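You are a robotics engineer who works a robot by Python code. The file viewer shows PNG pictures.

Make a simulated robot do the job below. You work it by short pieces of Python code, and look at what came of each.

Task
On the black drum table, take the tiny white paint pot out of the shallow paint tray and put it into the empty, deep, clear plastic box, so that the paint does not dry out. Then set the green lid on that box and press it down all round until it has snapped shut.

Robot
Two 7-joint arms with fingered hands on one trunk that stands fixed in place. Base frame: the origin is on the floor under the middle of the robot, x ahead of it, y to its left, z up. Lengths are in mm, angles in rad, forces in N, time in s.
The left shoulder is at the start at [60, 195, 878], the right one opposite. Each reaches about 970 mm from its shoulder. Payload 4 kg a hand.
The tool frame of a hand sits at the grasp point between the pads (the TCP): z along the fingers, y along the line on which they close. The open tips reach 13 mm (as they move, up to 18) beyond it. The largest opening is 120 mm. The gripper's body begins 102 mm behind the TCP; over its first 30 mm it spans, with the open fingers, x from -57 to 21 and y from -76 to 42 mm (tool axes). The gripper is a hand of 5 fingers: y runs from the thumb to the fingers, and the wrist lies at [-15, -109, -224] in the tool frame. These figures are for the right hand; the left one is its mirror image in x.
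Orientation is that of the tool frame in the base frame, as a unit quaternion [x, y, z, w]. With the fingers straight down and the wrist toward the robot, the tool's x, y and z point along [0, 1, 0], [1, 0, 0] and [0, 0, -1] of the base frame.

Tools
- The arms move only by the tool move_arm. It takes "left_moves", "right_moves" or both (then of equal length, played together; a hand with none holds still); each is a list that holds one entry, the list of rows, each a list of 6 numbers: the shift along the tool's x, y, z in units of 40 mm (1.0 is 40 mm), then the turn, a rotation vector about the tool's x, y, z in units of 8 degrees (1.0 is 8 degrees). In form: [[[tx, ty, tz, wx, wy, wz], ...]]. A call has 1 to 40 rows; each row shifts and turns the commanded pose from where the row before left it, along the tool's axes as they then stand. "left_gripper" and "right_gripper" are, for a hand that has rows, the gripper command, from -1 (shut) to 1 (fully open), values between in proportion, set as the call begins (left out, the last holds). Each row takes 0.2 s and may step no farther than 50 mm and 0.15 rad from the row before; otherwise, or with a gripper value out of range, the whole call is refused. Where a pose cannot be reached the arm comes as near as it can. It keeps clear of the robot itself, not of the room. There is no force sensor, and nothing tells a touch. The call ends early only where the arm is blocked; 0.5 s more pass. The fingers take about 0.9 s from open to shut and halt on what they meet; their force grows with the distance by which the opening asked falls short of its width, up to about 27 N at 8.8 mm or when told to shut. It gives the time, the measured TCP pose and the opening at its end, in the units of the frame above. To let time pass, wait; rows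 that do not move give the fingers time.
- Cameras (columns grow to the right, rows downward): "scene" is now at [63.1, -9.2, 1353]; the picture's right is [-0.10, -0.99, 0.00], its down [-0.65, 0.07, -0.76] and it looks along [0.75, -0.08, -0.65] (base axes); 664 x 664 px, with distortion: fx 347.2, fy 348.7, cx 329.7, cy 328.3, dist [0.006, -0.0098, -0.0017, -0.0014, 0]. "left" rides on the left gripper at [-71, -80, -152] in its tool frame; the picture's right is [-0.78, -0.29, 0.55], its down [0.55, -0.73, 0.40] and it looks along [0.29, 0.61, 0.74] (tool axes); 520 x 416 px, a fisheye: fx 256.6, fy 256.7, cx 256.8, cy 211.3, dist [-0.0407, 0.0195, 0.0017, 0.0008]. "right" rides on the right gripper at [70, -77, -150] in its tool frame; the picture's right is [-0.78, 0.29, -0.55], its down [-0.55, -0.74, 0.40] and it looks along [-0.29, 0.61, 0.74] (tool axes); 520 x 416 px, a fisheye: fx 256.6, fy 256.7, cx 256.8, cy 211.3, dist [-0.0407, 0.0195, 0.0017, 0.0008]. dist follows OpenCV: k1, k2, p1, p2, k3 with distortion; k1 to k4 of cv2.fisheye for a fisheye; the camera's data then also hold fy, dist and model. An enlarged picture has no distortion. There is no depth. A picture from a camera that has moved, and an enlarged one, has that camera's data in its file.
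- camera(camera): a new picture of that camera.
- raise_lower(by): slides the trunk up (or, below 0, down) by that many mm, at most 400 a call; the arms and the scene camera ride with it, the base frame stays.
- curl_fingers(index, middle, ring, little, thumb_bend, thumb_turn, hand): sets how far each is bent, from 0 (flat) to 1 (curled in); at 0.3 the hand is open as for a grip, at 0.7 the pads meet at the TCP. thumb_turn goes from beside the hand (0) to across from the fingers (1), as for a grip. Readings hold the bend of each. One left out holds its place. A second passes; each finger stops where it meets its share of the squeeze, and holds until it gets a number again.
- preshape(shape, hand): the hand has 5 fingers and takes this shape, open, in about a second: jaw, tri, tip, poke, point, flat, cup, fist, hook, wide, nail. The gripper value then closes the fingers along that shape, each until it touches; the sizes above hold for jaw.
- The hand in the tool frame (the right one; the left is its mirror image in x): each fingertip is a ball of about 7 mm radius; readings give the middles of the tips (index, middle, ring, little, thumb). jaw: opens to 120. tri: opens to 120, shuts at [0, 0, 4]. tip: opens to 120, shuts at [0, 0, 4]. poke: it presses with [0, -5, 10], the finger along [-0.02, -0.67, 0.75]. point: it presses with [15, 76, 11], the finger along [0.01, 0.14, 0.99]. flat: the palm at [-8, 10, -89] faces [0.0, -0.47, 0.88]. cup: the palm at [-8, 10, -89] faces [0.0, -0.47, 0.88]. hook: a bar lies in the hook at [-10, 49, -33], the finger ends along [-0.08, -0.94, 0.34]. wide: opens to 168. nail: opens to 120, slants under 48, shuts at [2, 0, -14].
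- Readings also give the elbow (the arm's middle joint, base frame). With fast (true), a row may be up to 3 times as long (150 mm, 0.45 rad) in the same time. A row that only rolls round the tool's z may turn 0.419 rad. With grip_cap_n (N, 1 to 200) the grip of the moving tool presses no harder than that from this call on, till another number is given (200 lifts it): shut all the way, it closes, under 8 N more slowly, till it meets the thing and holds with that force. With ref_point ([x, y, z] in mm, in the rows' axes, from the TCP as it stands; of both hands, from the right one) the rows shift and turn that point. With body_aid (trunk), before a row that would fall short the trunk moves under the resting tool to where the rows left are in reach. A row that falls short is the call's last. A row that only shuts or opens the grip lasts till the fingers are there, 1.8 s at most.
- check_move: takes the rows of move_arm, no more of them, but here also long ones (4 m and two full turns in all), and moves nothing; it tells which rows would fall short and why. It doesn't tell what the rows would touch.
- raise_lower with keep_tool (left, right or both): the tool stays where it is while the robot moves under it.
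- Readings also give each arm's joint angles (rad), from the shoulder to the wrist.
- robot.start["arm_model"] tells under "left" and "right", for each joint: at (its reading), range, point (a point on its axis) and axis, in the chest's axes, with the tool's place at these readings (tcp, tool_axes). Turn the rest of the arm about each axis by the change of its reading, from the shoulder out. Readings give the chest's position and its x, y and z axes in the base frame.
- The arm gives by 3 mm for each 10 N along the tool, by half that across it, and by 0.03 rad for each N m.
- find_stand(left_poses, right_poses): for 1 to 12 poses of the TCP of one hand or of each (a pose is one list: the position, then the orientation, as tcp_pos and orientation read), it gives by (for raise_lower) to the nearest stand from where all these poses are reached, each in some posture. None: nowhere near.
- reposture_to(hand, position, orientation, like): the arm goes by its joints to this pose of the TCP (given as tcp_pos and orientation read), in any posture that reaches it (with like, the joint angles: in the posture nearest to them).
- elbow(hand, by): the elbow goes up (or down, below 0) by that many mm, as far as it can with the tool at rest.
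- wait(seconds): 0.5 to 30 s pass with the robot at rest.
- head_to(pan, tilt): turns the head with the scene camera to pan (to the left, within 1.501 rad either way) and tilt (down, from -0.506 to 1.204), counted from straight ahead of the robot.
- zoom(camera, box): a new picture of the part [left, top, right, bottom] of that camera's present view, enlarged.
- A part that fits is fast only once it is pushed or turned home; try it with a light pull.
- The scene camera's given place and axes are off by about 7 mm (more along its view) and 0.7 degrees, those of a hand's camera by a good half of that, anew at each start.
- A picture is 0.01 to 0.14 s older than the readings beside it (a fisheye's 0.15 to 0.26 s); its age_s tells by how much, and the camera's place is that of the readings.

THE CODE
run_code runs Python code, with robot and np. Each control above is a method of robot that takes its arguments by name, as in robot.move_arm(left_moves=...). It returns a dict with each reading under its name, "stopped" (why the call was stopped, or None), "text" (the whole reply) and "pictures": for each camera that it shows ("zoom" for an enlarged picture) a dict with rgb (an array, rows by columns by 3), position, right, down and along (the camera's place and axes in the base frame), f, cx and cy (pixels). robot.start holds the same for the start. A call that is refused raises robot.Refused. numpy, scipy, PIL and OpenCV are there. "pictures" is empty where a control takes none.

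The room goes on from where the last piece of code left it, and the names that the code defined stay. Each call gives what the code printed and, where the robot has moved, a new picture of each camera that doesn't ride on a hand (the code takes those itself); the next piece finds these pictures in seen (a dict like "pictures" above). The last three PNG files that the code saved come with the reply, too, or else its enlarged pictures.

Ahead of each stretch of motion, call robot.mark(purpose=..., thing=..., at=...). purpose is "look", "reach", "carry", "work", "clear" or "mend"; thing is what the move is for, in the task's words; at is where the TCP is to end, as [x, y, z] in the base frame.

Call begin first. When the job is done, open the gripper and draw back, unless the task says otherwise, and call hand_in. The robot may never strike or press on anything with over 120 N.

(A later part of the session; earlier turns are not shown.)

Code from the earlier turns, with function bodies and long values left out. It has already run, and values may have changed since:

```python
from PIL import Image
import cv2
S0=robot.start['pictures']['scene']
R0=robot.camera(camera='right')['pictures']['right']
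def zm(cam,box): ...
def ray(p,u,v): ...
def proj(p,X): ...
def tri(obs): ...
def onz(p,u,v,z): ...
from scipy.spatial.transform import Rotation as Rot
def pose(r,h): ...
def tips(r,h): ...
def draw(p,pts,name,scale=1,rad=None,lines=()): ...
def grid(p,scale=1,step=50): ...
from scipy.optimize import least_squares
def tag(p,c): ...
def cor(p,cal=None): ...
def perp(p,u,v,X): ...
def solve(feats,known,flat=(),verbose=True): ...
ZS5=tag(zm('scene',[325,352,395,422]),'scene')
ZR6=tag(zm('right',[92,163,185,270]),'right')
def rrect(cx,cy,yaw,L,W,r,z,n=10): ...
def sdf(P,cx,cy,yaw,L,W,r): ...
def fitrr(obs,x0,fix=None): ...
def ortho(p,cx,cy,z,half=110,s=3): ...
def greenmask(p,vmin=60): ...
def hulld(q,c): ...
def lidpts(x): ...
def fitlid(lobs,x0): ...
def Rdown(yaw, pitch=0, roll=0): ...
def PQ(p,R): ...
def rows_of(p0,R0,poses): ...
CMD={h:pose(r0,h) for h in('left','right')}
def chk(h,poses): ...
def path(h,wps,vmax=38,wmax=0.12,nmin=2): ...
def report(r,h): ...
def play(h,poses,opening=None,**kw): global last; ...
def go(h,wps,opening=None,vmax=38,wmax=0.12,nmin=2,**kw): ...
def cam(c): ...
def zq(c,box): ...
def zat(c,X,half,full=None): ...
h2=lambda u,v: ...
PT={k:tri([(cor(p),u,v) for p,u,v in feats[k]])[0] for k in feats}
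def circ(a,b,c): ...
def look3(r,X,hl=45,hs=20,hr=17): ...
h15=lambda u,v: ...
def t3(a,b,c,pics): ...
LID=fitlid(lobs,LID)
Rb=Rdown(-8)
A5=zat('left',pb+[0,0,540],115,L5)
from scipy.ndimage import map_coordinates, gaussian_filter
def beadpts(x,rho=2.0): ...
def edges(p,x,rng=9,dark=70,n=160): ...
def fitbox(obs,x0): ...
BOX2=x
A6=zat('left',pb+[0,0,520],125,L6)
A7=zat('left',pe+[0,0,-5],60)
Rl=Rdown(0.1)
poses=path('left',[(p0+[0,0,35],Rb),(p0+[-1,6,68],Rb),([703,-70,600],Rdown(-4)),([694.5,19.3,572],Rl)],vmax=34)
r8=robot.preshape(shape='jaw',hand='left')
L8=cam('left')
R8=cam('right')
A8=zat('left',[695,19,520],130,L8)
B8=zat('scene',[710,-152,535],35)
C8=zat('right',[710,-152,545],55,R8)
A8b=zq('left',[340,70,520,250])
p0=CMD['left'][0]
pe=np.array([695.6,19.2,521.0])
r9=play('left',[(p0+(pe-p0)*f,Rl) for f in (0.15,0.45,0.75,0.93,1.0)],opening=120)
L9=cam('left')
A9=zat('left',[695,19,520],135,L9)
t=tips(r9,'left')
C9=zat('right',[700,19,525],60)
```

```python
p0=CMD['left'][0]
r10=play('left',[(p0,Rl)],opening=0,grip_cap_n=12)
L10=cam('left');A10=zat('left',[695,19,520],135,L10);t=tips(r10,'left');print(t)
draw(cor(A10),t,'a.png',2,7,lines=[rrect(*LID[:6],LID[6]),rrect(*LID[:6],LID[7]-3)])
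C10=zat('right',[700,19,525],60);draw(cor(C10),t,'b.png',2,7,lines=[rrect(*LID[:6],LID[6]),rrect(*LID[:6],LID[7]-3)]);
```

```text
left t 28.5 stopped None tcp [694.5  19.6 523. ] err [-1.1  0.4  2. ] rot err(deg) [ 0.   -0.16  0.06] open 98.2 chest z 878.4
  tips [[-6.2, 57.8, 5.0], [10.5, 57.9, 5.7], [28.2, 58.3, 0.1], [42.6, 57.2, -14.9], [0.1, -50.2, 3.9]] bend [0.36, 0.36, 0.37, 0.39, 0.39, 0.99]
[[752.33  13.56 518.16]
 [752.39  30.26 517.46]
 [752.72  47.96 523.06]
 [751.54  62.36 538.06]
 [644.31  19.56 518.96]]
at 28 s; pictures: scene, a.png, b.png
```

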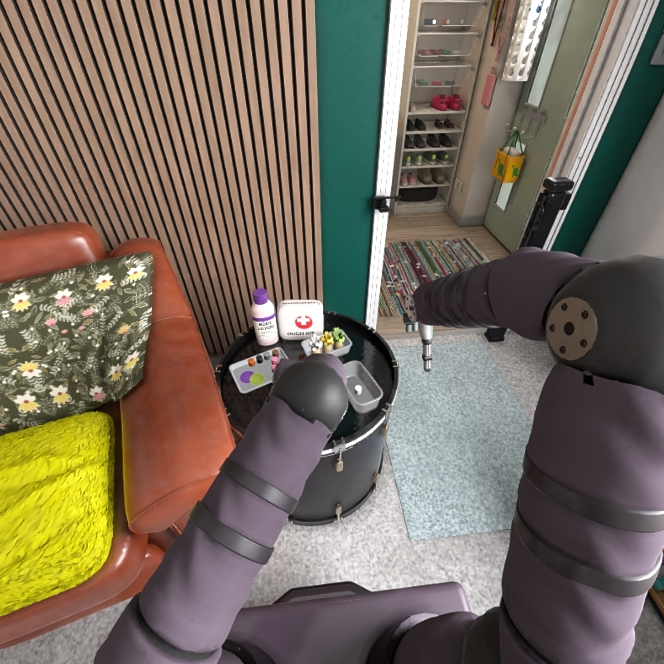

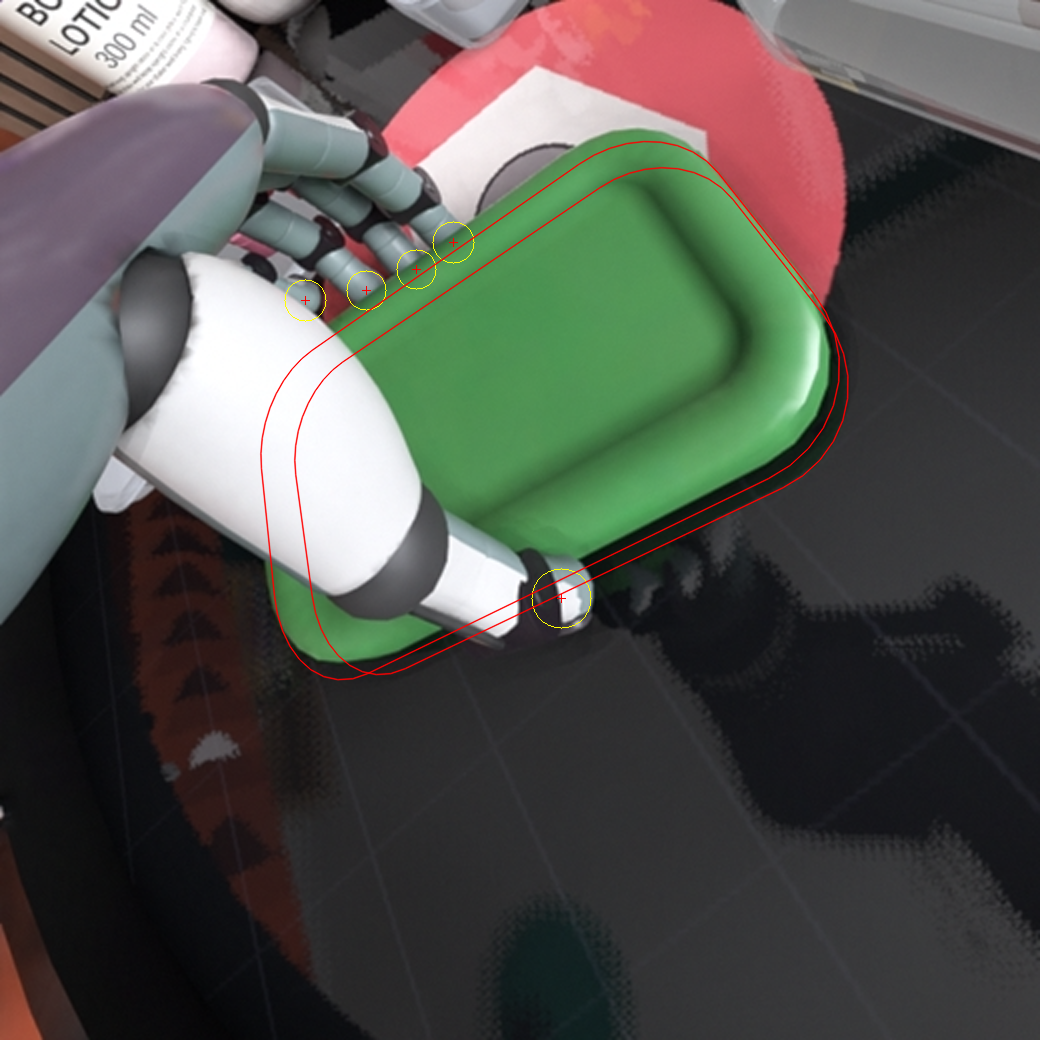

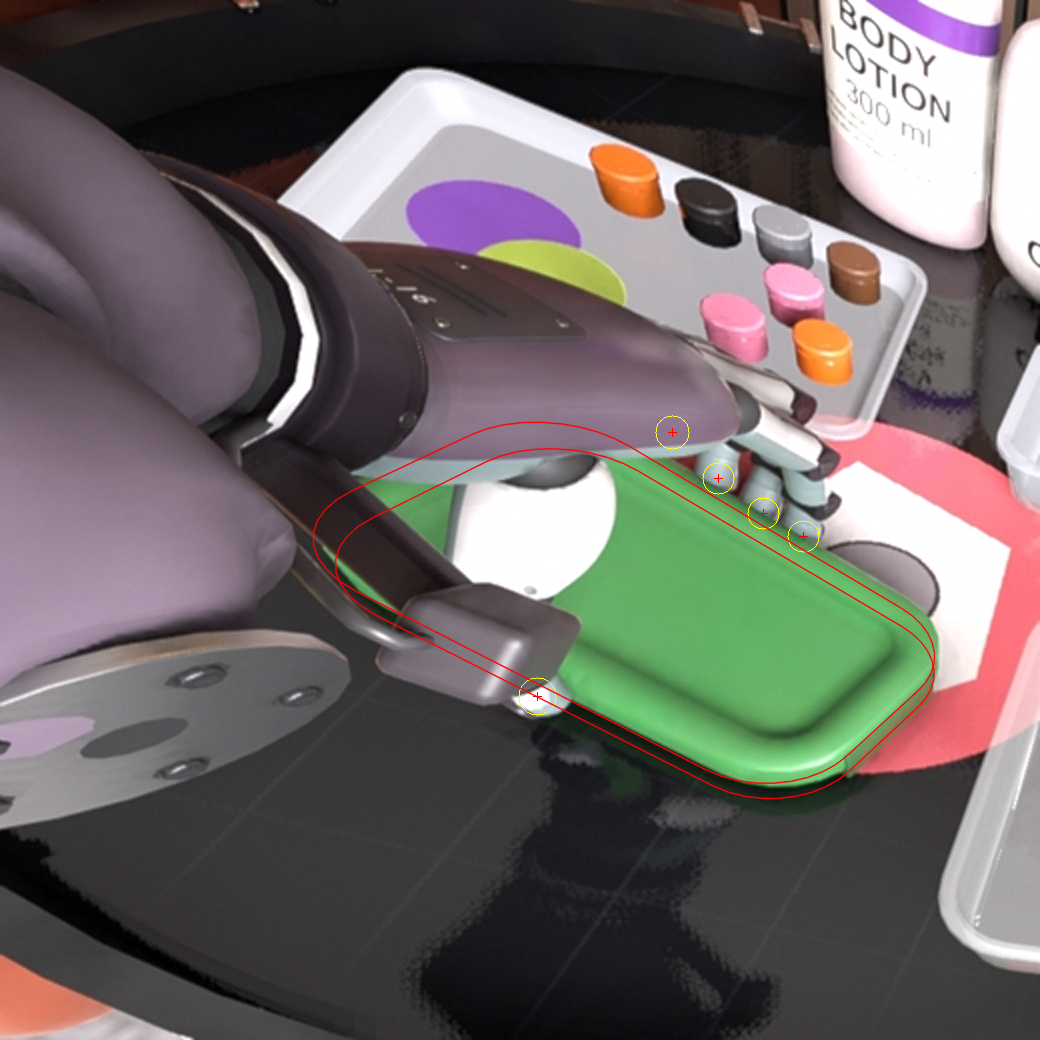

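```python
def gcont(p,vmin=50,step=4):
    im=gaussian_filter(p['rgb'].astype(float),(0.6,0.6,0));r,g,b=im[...,0],im[...,1],im[...,2]
    m=((g-r>22)&(g-b>18)&(g>vmin)).astype(np.uint8)
    m=cv2.morphologyEx(m,cv2.MORPH_OPEN,np.ones((3,3),np.uint8))
    cs=[c[:,0].astype(float) for c in cv2.findContours(m,cv2.RETR_EXTERNAL,cv2.CHAIN_APPROX_NONE)[0] if len(c)>60]
    c=np.vstack(cs);H,W=m.shape;c=c[(c[:,0]>2)&(c[:,0]<W-3)&(c[:,1]>2)&(c[:,1]<H-3)]
    return c[::step]
def lidlocal(d,tabs=True):
    L,W,r,h=d
    P=np.vstack([rrect(0,0,0,L,W,r,-h),rrect(0,0,0,L,W,r,-3),rrect(0,0,0,L-6,W-6,r-3,0)])
    return P
LD=[LID[3],LID[4],LID[5],LID[7]-LID[6]]
def lidR(x): return Rot.from_euler('ZYX',x[3:6],degrees=True).as_matrix()   # yaw, tilt about short axis, tilt about long axis
def fitlid6(pics,x0,prior=None,gate=(6,3,1.5,1.0),LD_=None):
    P0=lidlocal(LD_ or LD);ob=[(cor(p),gcont(p)) for p in pics];x=np.array(x0,float)
    def dist(x,p,c):
        P=P0@lidR(x).T+x[:3];sc=(x[:3]-p['position'])@p['along']/p['f']
        return (hulld(proj(p,P),c)+0.5)*sc
    for gt in gate:
        sel=[(p,c[np.abs(dist(x,p,c))<gt]) for p,c in ob]
        def res(x):
            out=np.concatenate([dist(x,p,c) for p,c in sel if len(c)])
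            if prior is not None: out=np.r_[out,(x-np.array(x0))*np.array(prior)]
            return out
        s=least_squares(res,x,loss='soft_l1',f_scale=0.25);x=s.x
    print('lid',x,'n',[len(c) for p,c in sel],'med',np.median(np.abs(s.fun)))
    return x,sel
def lidlines(x):
    L,W,r,h=LD
    return [rrect(0,0,0,L,W,r,zz)@lidR(x).T+x[:3] for zz in(-h,-3)]
def showfit(sel,x,name,extra=(),size=800):
    ims=[]
    for p,c in sel:
        sc=size/p['rgb'].shape[0];im=draw(p,[],None,sc,lines=lidlines(x)+list(extra))
        for u,v in c: cv2.circle(im,(int((u+.5)*sc),int((v+.5)*sc)),1,(255,255,0),-1)
        ims.append(im)
    Image.fromarray(np.hstack(ims)).save(name)
x9,sel=fitlid6([A9],[695.2,19.3,527.7,90.1,0,0])
x10,sel=fitlid6([A10],[700,19.3,527.7,90.1,0,0])
x10b,sel=fitlid6([A10,C10],[700,19.3,527.7,90.1,0,0])
x10c,_=fitlid6([A10],[700,19.3,527.7,90.1,0,0],prior=[0,0,5,0,5,5])
showfit(sel,x10b,'a.png')
```

```text
lid [695.28  19.65 528.32  89.99   0.29   0.58] n [145] med 0.13525439242757029
lid [699.67  19.71 529.03  90.87  -0.12  -0.45] n [139] med 0.1275136265352689
lid [699.6   19.69 528.81  90.88  -0.19  -0.56] n [139, 57] med 0.2019751799272984
lid [699.76  19.73 529.03  90.85   0.01  -0.07] n [139] med 0.1381382647526372
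at 28 s; pictures: a.png
```

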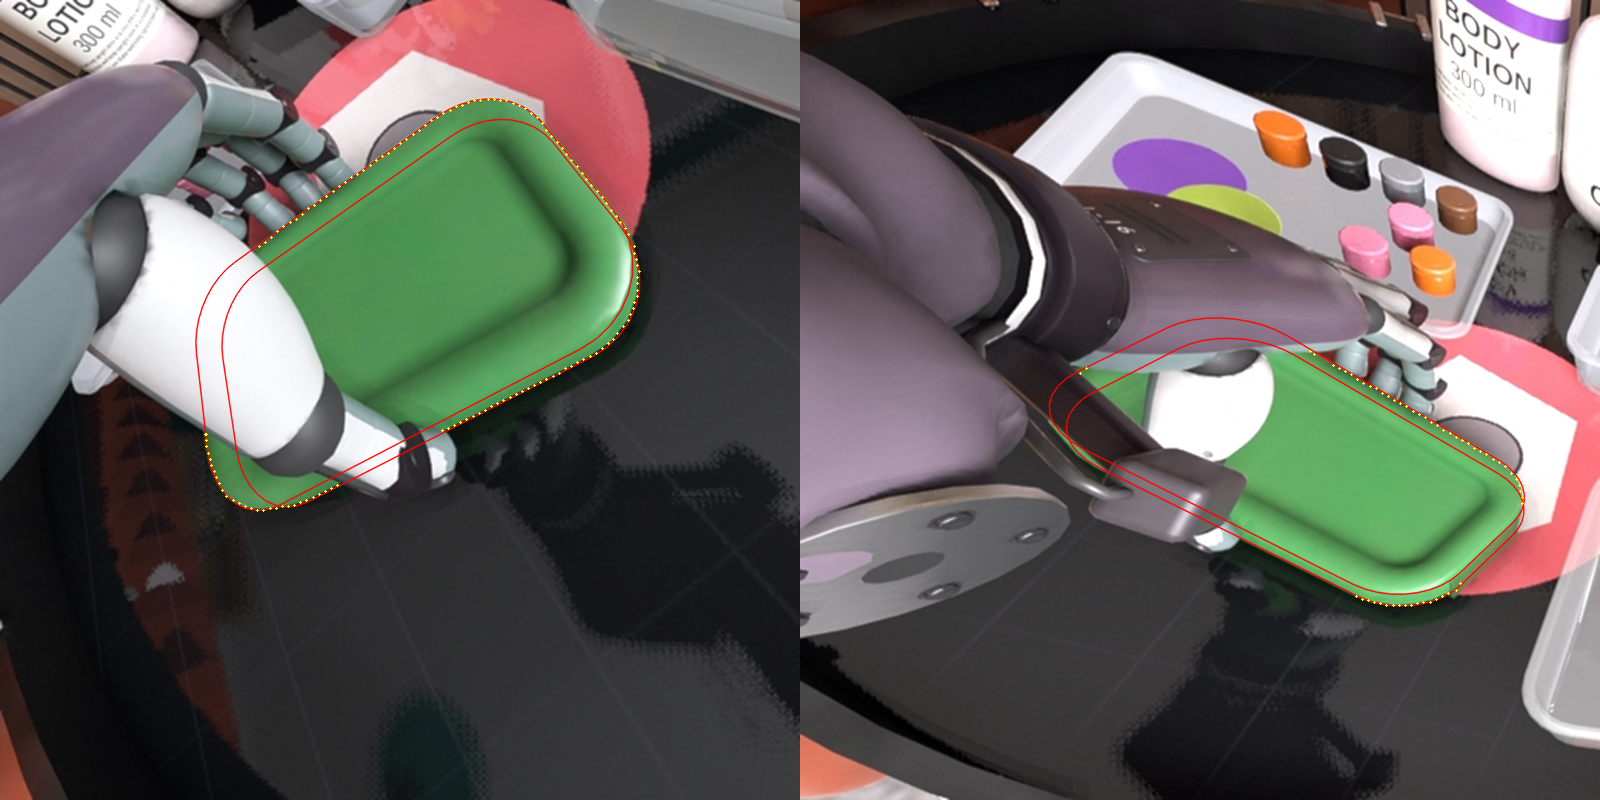

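```python
x=BOX2
bobs=[(p,edges(p,x,rng),1) for p,rng in((ZS5,8),(ZR6,7),(A5,6),(A6,9),(A8b,6),(C8,7))]
print([len(b[1]) for b in bobs])
BOX3=fitbox(bobs,x)
pt,Rt=pose(r10,'left')
lid_p=Rt.T@(np.array([699.7,19.7,528.8])-pt);lid_R=Rt.T@lidR([0,0,0,90.85,0,0]);print(lid_p)
def tcp_for(lp,yaw):
    R=lidR([0,0,0,yaw,0,0])@lid_R.T;return np.array(lp)-R@lid_p,R
ph,Rh=tcp_for([BOX3[0],BOX3[1],597],np.degrees(BOX3[2]));print(ph,Rh)
p0=CMD['left'][0]
poses=path('left',[(p0+[0,0,30],Rl),(p0+[1,-12,72],Rdown(-6)),([703,-75,608],Rdown(-42)),(ph,Rh)],vmax=30,wmax=0.11)
poses=[(p0+[0,0,2],Rl)]+poses
print(len(poses),chk('left',poses+[(ph-[0,0,40],Rh)]))
print(np.array([np.r_[p,np.degrees(np.arctan2(R[1,1],R[0,1]))] for p,R in poses]))
```

```text
[83, 105, 118, 82, 110, 108]
[709.69, -151.72, 0.355, 162.878, 90.186, 26.569, 558.23] 20.317275130677682 0.3221129460339368
[ 0.09  5.22 -5.79]
[ 707.86 -146.85  591.2 ] [[ 0.94  0.34  0.  ]
 [ 0.34 -0.94 -0.  ]
 [-0.    0.   -1.  ]]
18 every row is in reach
left fingertips at the last pose, as now bent (base frame): [[722.0, -203.0, 548.0], [738.0, -198.0, 548.0], [754.0, -192.0, 553.0], [768.0, -186.0, 568.0], [691.0, -100.0, 549.0]]
[[ 695.6    19.2   523.      0.1 ]
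 [ 695.6    19.2   526.52    0.1 ]
 [ 695.6    19.2   537.83    0.1 ]
 [ 695.63   18.8   557.55   -0.11]
 [ 696.26   11.28  586.89   -3.97]
 [ 697.09    1.13  596.06   -8.9 ]
 [ 698.05  -10.7   600.31  -14.34]
 [ 699.12  -24.17  603.54  -20.33]
 [ 700.26  -38.7   605.84  -26.65]
 [ 701.42  -53.72  607.28  -33.07]
 [ 702.54  -68.64  607.94  -39.35]
 [ 703.58  -83.13  607.71  -45.36]
 [ 704.62  -97.85  605.88  -51.32]
 [ 705.64 -112.87  602.57  -57.28]
 [ 706.58 -126.99  598.39  -62.78]
 [ 707.27 -137.62  594.7   -66.86]
 [ 707.67 -143.83  592.37  -69.23]
 [ 707.86 -146.85  591.2   -70.37]]
at 28 s; pictures: scene
```

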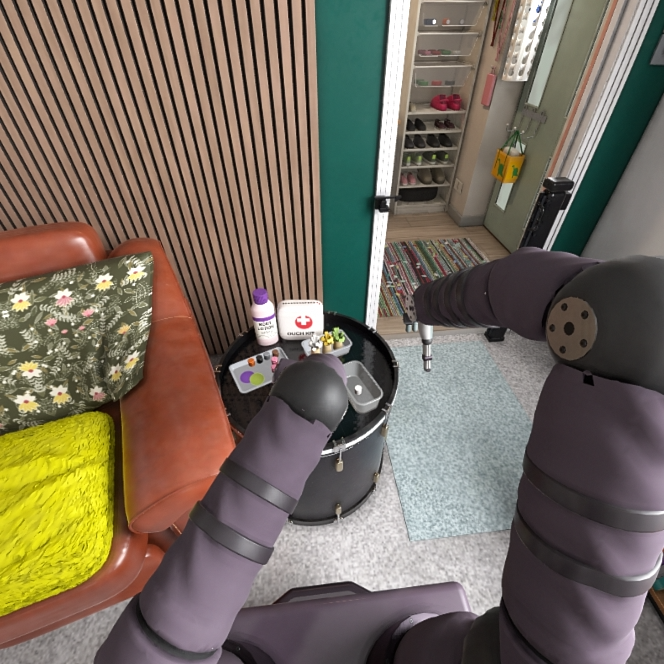

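```python
robot.mark(purpose='carry',thing='green lid',at=[708,-147,560])
r11=play('left',poses);print(r11['left_joint angles'],r11['left_elbow'])
L11=cam('left');R11=cam('right')
A11=zat('left',[710,-152,570],150,L11);B11=zat('scene',[710,-152,565],42);C11=zat('right',[710,-152,570],65,R11)
pt,Rt=pose(r11,'left');xl=np.r_[pt+Rt@lid_p,Rot.from_matrix(Rt@lid_R).as_euler('ZYX',degrees=True)];print(xl)
for p,n in((A11,'a'),(B11,'b'),(C11,'c')): draw(cor(p),[],n+'.png',1040/p['rgb'].shape[0],lines=lidlines(xl)+[rrect(*BOX3)])
```

```text
left t 32.6 stopped None tcp [ 707.2 -145.9  593.2] err [-0.66  0.95  2.  ] rot err(deg) [-0.05 -0.1  -0.04] open 98.2 chest z 878.4
  tips [[-6.2, 57.8, 5.0], [10.5, 57.9, 5.7], [27.1, 56.6, -0.3], [42.6, 57.2, -14.9], [-1.1, -50.5, 4.1]] bend [0.36, 0.36, 0.37, 0.39, 0.39, 0.99]
[-0.213, 1.295, 0.4, 1.016, -0.337, 0.59, -0.738] [398.9, 133.1, 965.6]
[ 709.01 -150.77  599.01   20.27   -0.07   -0.08]
at 33 s; pictures: scene, a.png, b.png, c.png
```

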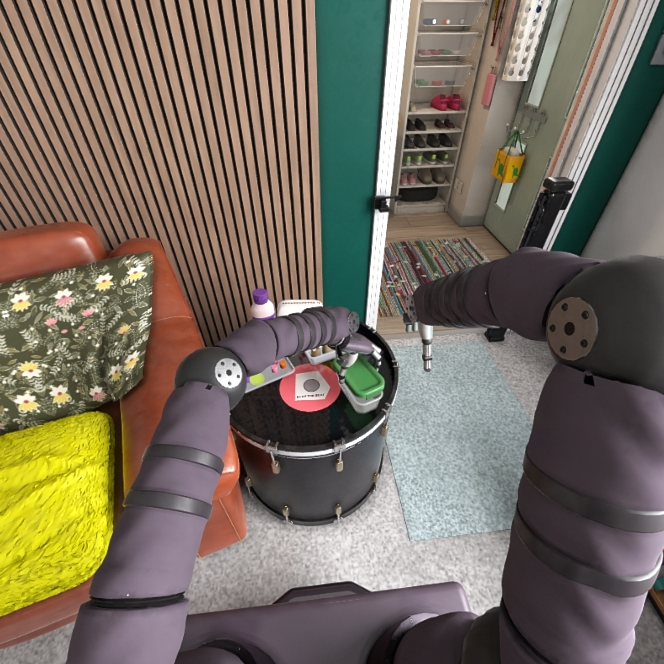

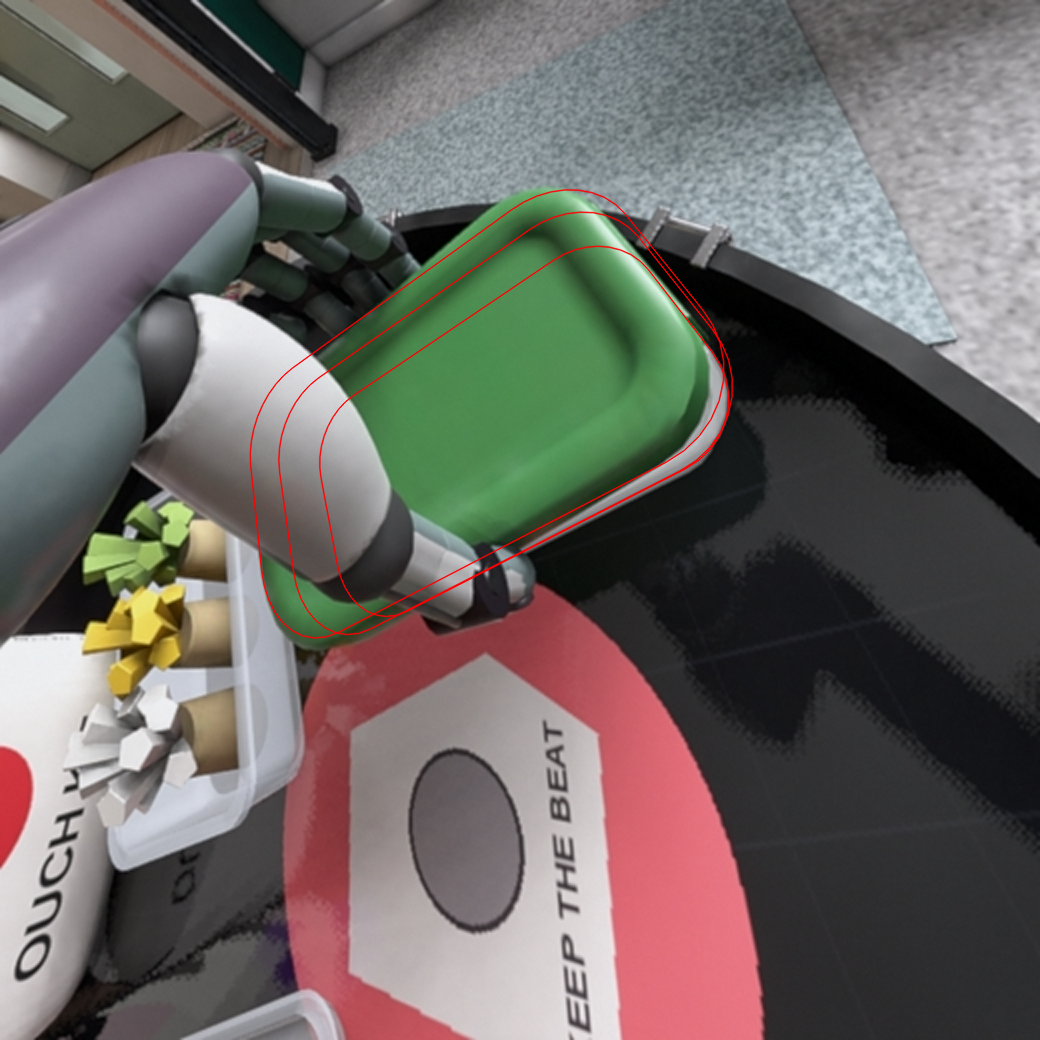

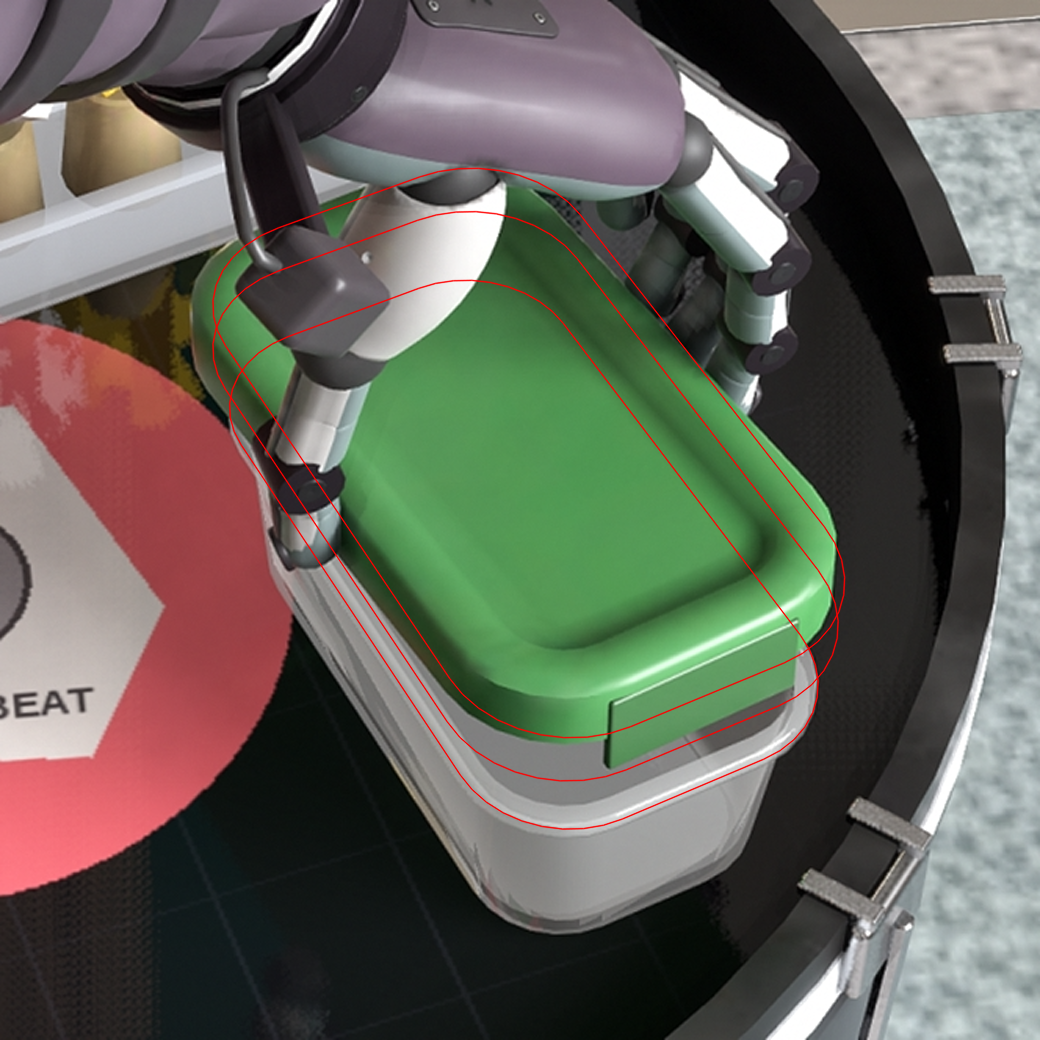

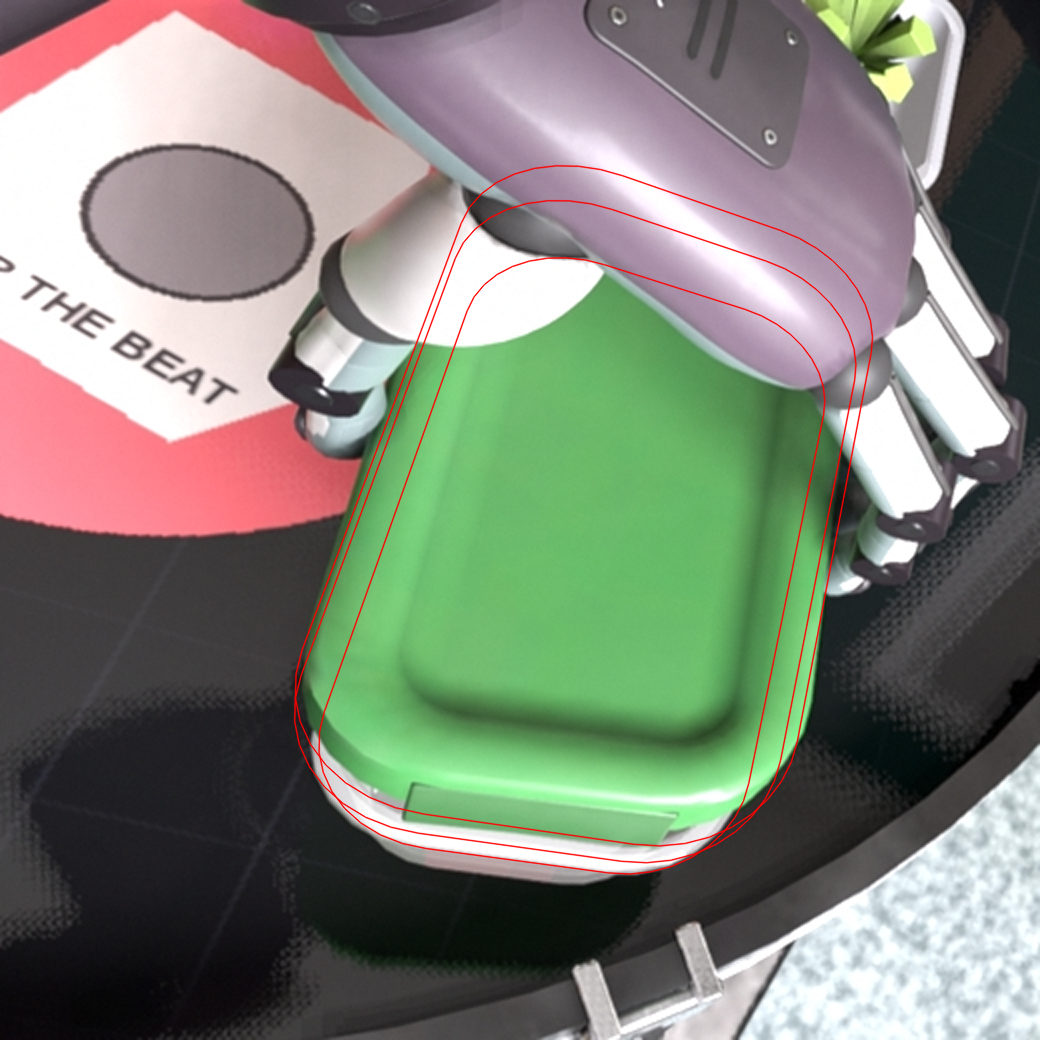

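```python
x11,sel=fitlid6([A11,B11,C11],xl+[4,2,0,0,6,0],gate=(10,6,3,1.5,1.0))
showfit(sel,x11,'a.png',extra=[rrect(*BOX3)],size=660)
for p in (A11,B11,C11): fitlid6([p],x11,gate=(2,1))
print(tips(r11,'left'))
print('tab corners',tri([(cor(B11),607/1040*664,767/1040*664),(cor(C11),404/2,819/2)]),tri([(cor(B11),793/1040*664,689/1040*664),(cor(C11),662/2,845/2)]))
```

```text
lid [ 712.95 -147.57  601.11   22.62    5.27   -0.17] n [60, 119, 111] med 0.23776926201817117
lid [ 713.64 -150.68  598.6    23.43    3.03   -0.27] n [82] med 0.22412653541745545
lid [ 718.71 -149.58  594.38   23.23    3.85    0.23] n [124] med 0.15017000181387738
lid [ 713.14 -147.08  599.43   22.87    6.94   -1.26] n [115] med 0.18487712090575087
[[ 720.75 -202.45  588.44]
 [ 736.52 -196.95  587.76]
 [ 751.7  -190.14  593.78]
 [ 766.47 -185.46  608.4 ]
 [ 689.25  -98.71  588.88]]
tab corners (array([ 624.92, -157.72,  580.08]), array([0.08, 0.08])) (array([ 645.86, -203.96,  574.75]), array([0.14, 0.14]))
at 33 s; pictures: a.png
```

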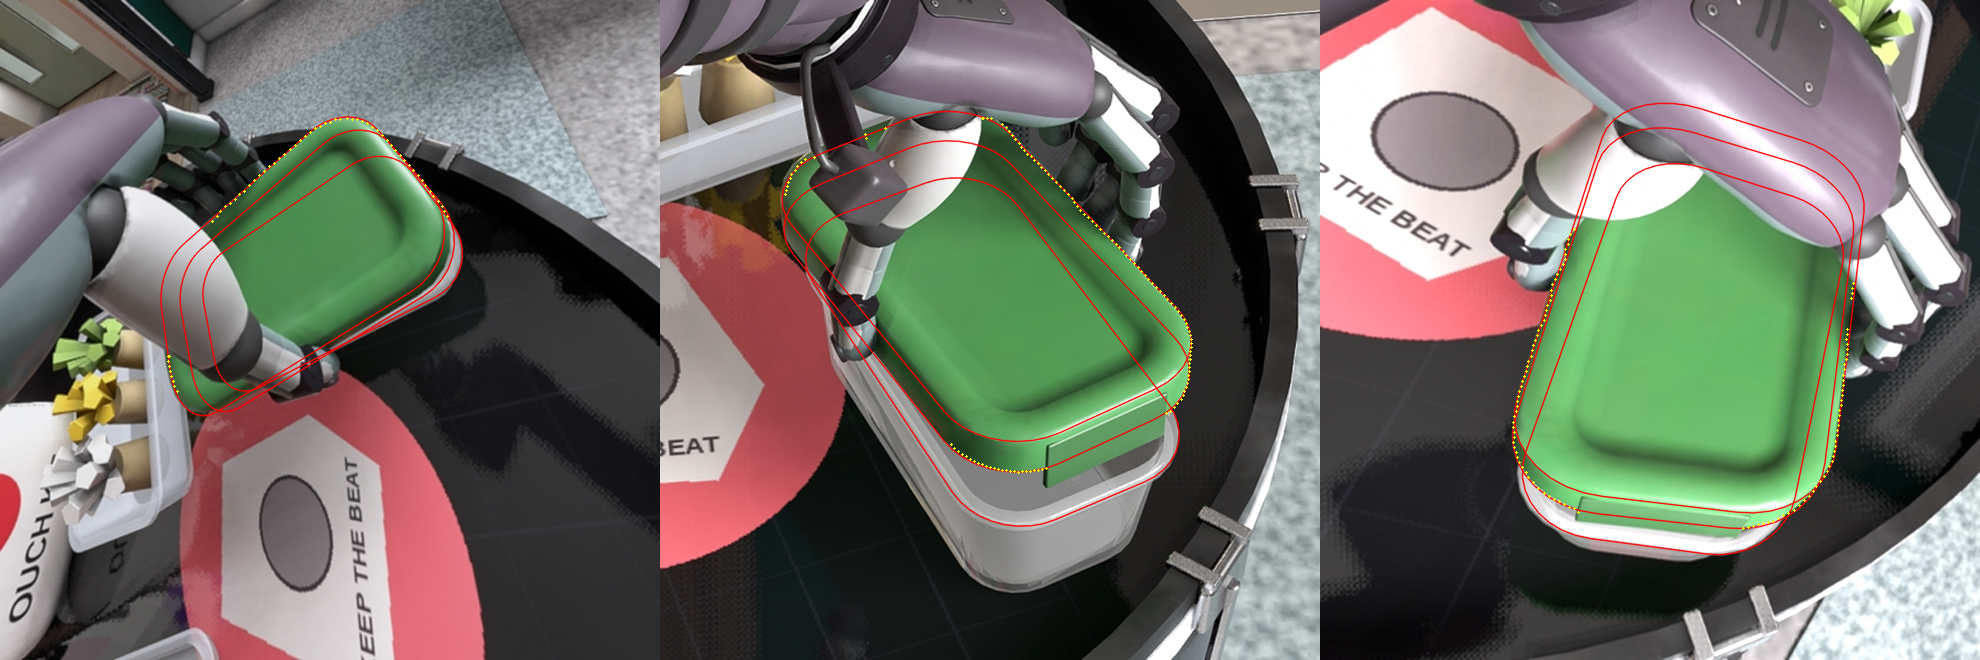

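```python
A11b=zat('left',[710,-152,585],112,L11)
A11p=zat('left',[790,-30,500],85,L11)
B11p=zat('scene',[760,-10,500],35)
C11p=zat('right',[770,-20,500],45,R11)
for p,n in((A11p,'a'),(B11p,'b'),(C11p,'c')): draw(cor(p),[PT['pA'],PT['pB'],PT['pC']],n+'.png',1040/p['rgb'].shape[0])
for p in (A11p,B11p,C11p): print(p['cam'],p['position'],p['along']*1000,(proj(cor(p),[PT['pA'],PT['pB'],PT['pC']])+.5)*1040/p['rgb'].shape[0]-.5)
print(R0['position'],R0['along']*1000,S0['position'],S0['along']*1000)
```

```text
left [613.4 -95.8 743.8] [ 479.  -483.1 -732.9] [[ 445.57 1199.5 ]
 [ 447.06  729.46]
 [ 705.96  577.03]]
scene [  63.8  -10.1 1352.2] [ 753.9  -75.3 -652.6] [[308.21 352.86]
 [640.67 308.84]
 [823.12 551.3 ]]
right [ 543.5 -201.1  927.1] [ 610.8 -286.7 -738.1] [[535.16 364.2 ]
 [815.69 524.1 ]
 [752.47 763.99]]
[ 544.  -201.6  926.6] [ 612.3 -287.5 -736.6] [  63.1   -9.2 1353. ] [ 754.3  -75.8 -652.2]
at 33 s; pictures: a.png, b.png, c.png
```

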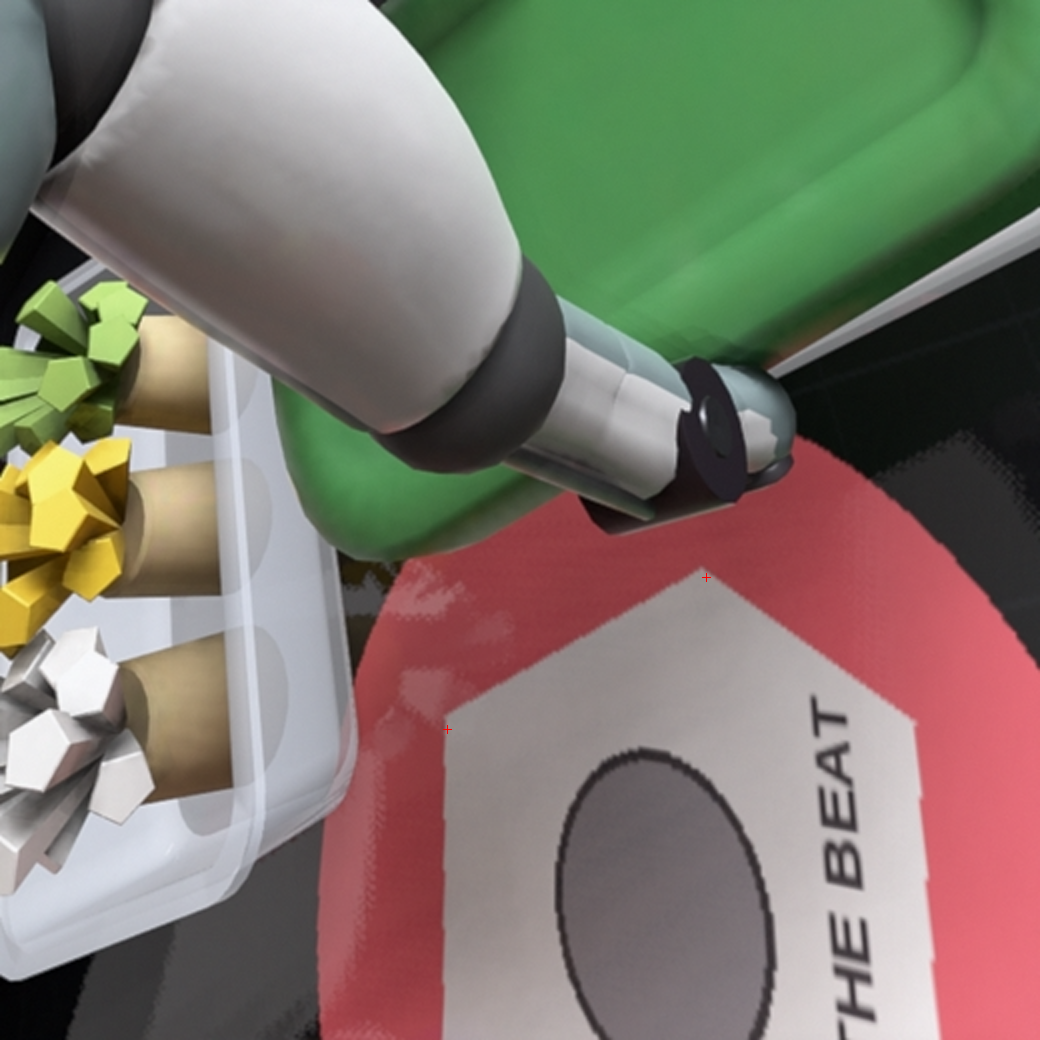

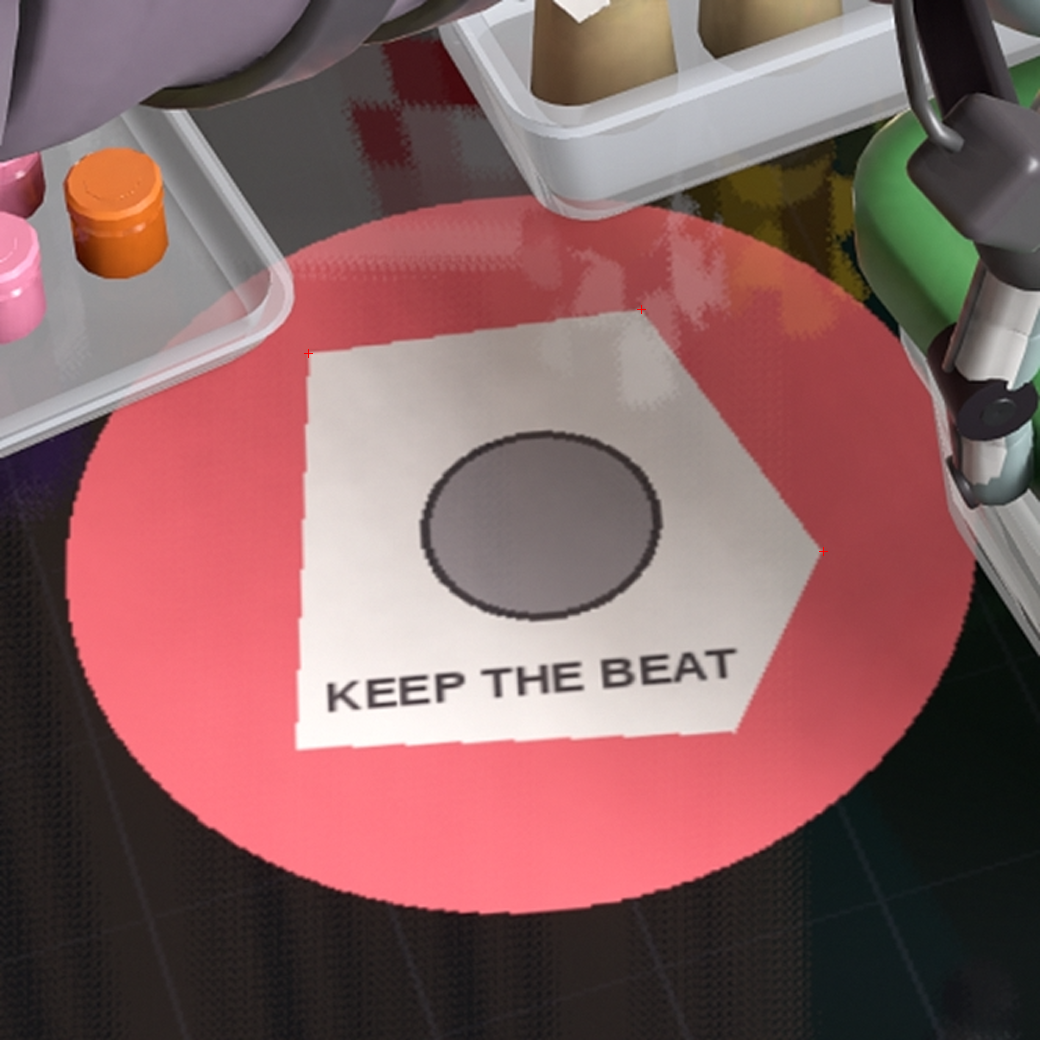

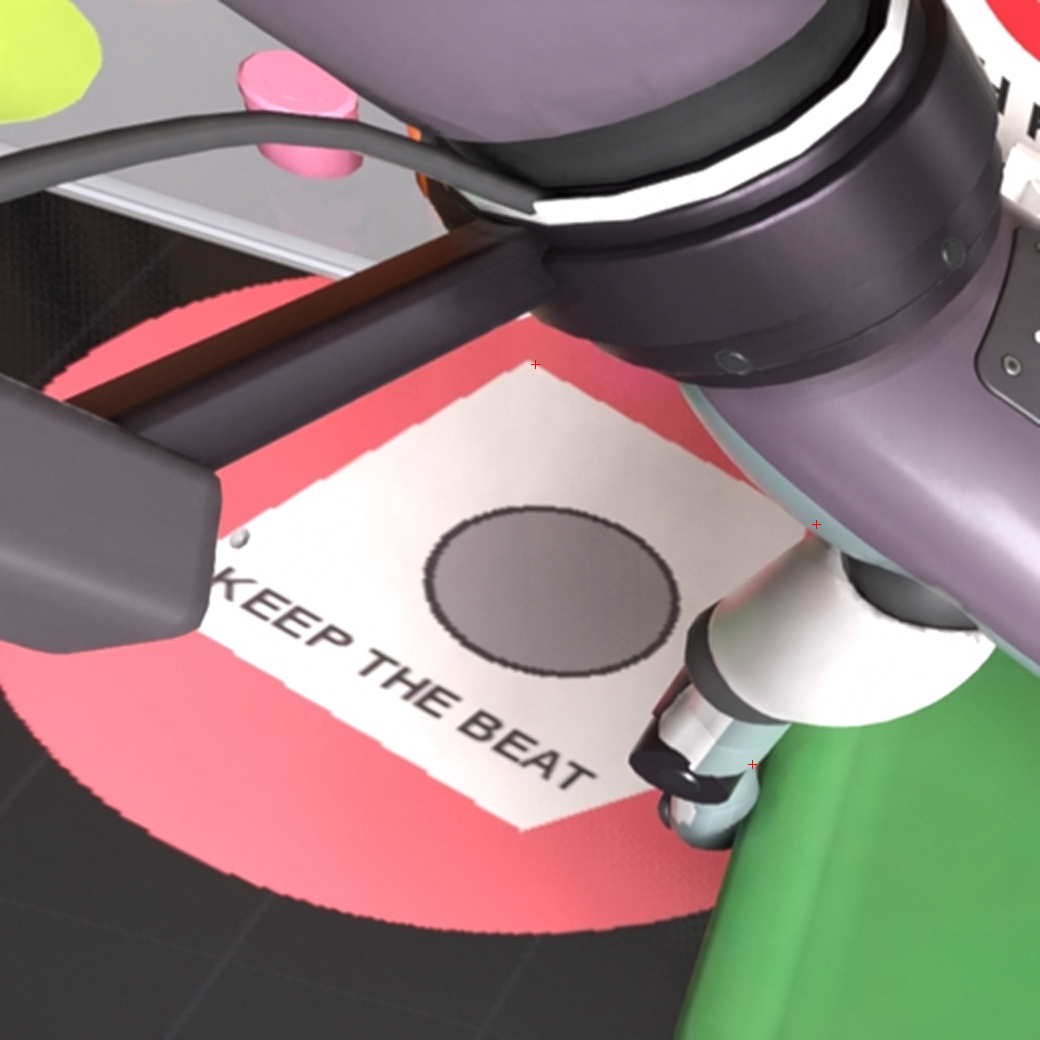

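```python
def us(p,u,v,size=1040):
    s=size/p['rgb'].shape[0];return (u+.5)/s-.5,(v+.5)/s-.5
PT['pD']=onz(cor(B11p),*us(B11p,737,732),500.1)
def shift_for(obs,sig=1.2):
    def res(d):
        out=list(d/sig)
        for p,u,v,X in obs: out+=list(perp(cor(p),u,v,X-d)/0.3)
        return np.array(out)
    s=least_squares(res,np.zeros(3));print('shift',s.x,'res',s.fun[3:]*0.3);return s.x
def moved(p,d): q=dict(p);q['position']=np.array(p['position'])+d;return q
dL=shift_for([(A11p,*us(A11p,445,718),PT['pB']),(A11p,*us(A11p,702,568),PT['pC']),(A11p,*us(A11p,916,721),PT['pD']),(A11,*us(A11,349,973),PT['pA'])])
dR=shift_for([(C11p,*us(C11p,530,360),PT['pA']),(C11p,*us(C11p,521,831),PT['pD'])])
def gcont(p,vmin=35,step=4):
    im=gaussian_filter(p['rgb'].astype(float),(0.6,0.6,0));r,g,b=im[...,0],im[...,1],im[...,2]
    m=((g-r>np.minimum(22,0.3*g))&(g-b>np.minimum(18,0.25*g))&(g>vmin)).astype(np.uint8)
    m=cv2.morphologyEx(m,cv2.MORPH_OPEN,np.ones((3,3),np.uint8))
    cs=[c[:,0].astype(float) for c in cv2.findContours(m,cv2.RETR_EXTERNAL,cv2.CHAIN_APPROX_NONE)[0] if len(c)>60]
    c=np.vstack(cs);H,W=m.shape;c=c[(c[:,0]>2)&(c[:,0]<W-3)&(c[:,1]>2)&(c[:,1]<H-3)]
    return c[::step]
pics=[moved(A11b,dL),B11,moved(C11,dR)]
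x11,sel=fitlid6(pics,[713.5,-150,599,23.3,3.5,0],gate=(3,2,1.5,1.0))
showfit(sel,x11,'a.png',extra=[rrect(*BOX3)],size=660)
for p in pics: fitlid6([p],x11,gate=(2,1))
fitlid6(pics[:2],x11,gate=(2,1));fitlid6(pics[1:],x11,gate=(2,1));
draw(cor(pics[0]),[],'b.png',2,lines=lidlines(x11)+[rrect(*BOX3)]);
```

```text
shift [-1.61  1.69  1.05] res [-0.03 -0.13  0.17  0.18  0.32  0.57 -0.27 -0.85]
shift [-0.1  -1.71 -0.18] res [ 0.24  0.11 -0.32 -0.18]
lid [ 712.67 -149.42  600.75   22.89    4.3     1.9 ] n [126, 113, 114] med 0.32123256943483003
lid [ 712.08 -149.42  599.22   23.34    2.34   -0.45] n [136] med 0.20603962071306114
lid [ 726.84 -152.09  585.15   24.5     1.72    0.18] n [142] med 0.22074887010327154
lid [ 712.92 -148.91  599.66   22.86    7.4    -0.96] n [116] med 0.22176513301007406
lid [ 712.34 -148.78  601.41   22.2     4.84    1.53] n [128, 119] med 0.2646629834197522
lid [ 713.26 -149.07  600.51   22.83    4.37    1.2 ] n [119, 116] med 0.30999841098621544
at 33 s; pictures: a.png, b.png
```

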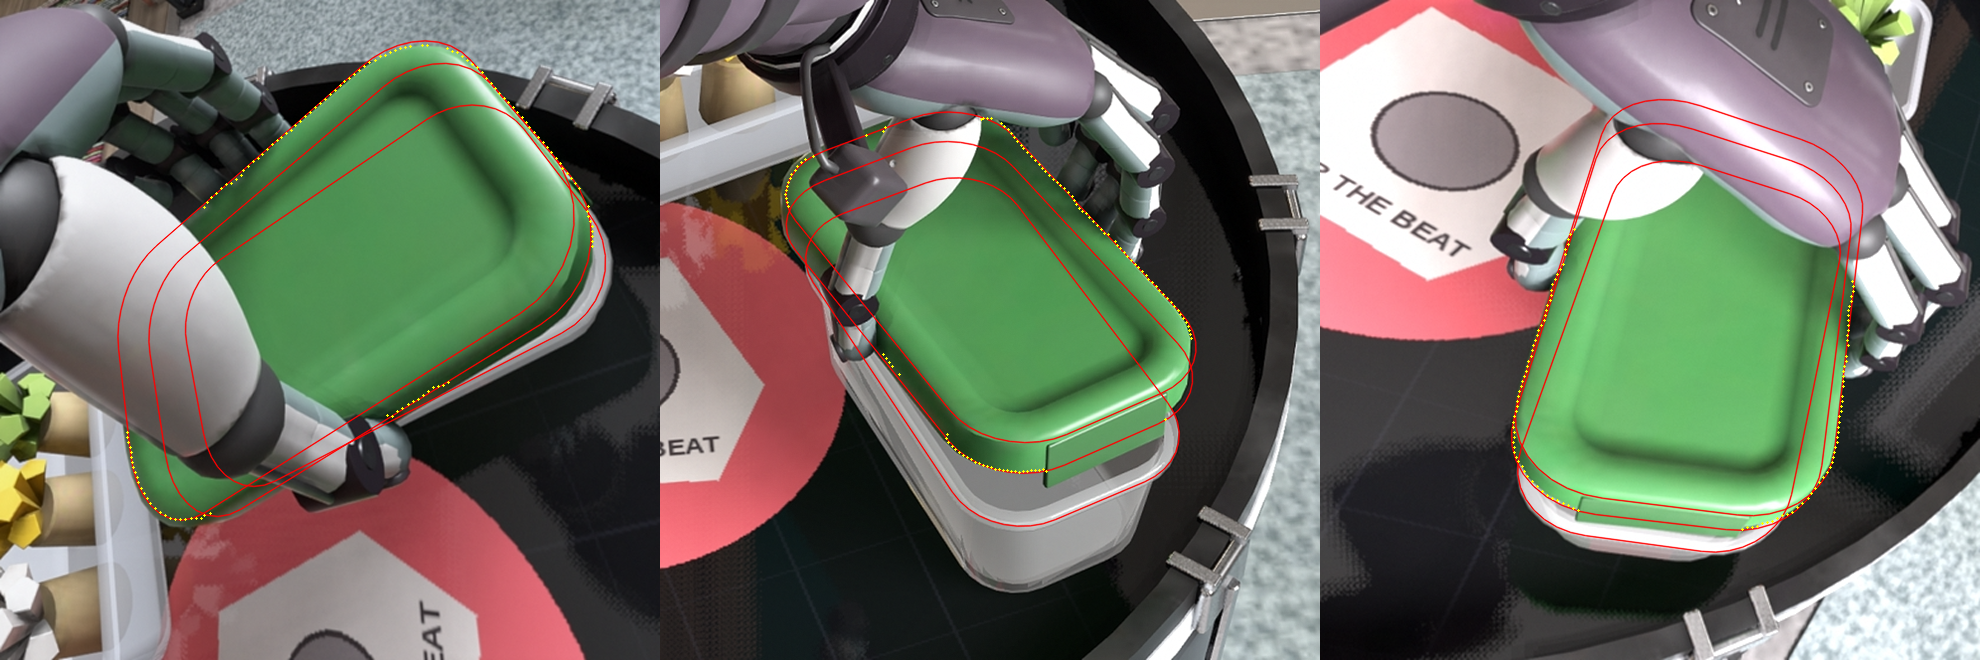

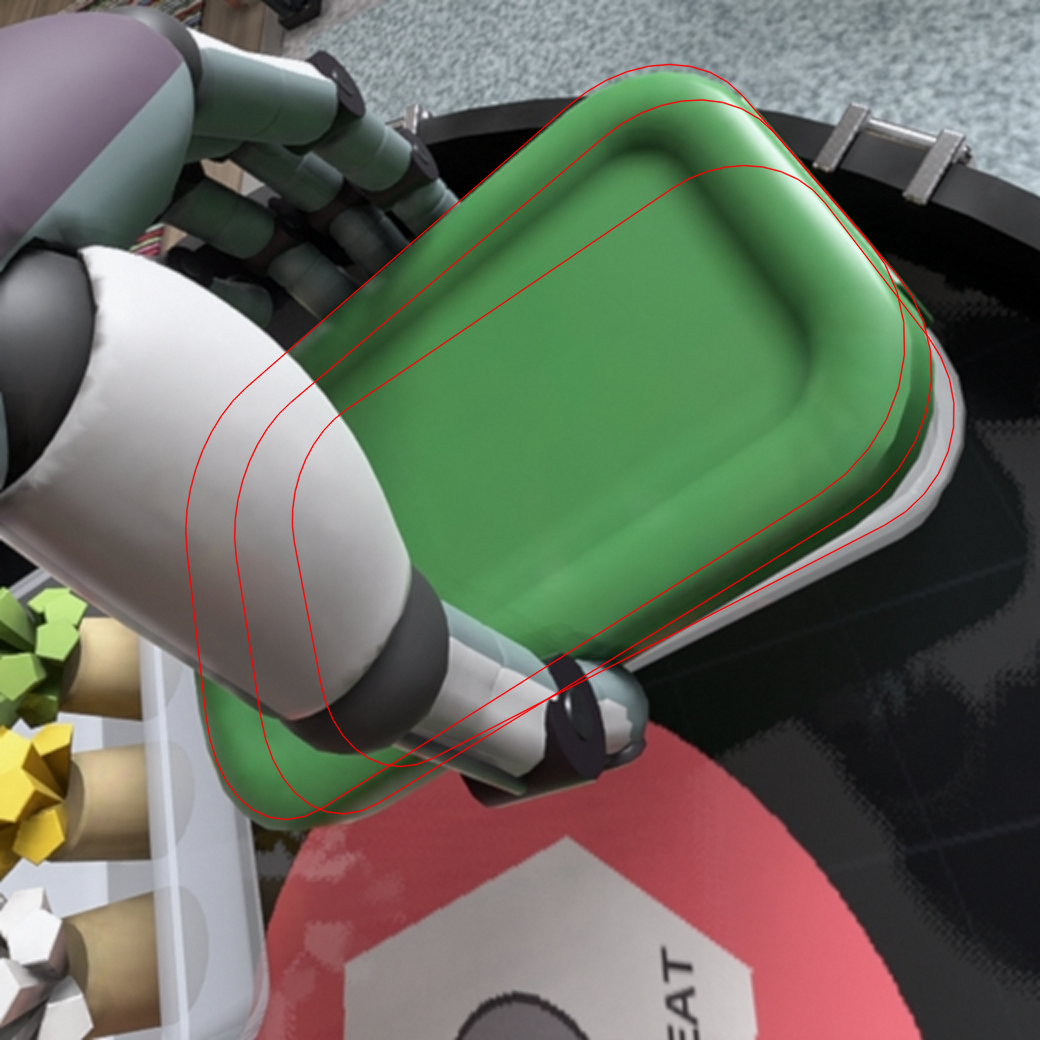

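```python
Xt=np.array([635,-180,580.])
B11t=zat('scene',Xt,22);C11t=zat('right',Xt,32,R11);A11t=zat('left',[632,-150,575],45,L11)
for p,n in((A11t,'a'),(B11t,'b'),(C11t,'c')): draw(cor(p),[],n+'.png',1040/p['rgb'].shape[0])
```

```text
at 33 s; pictures: a.png, b.png, c.png
```

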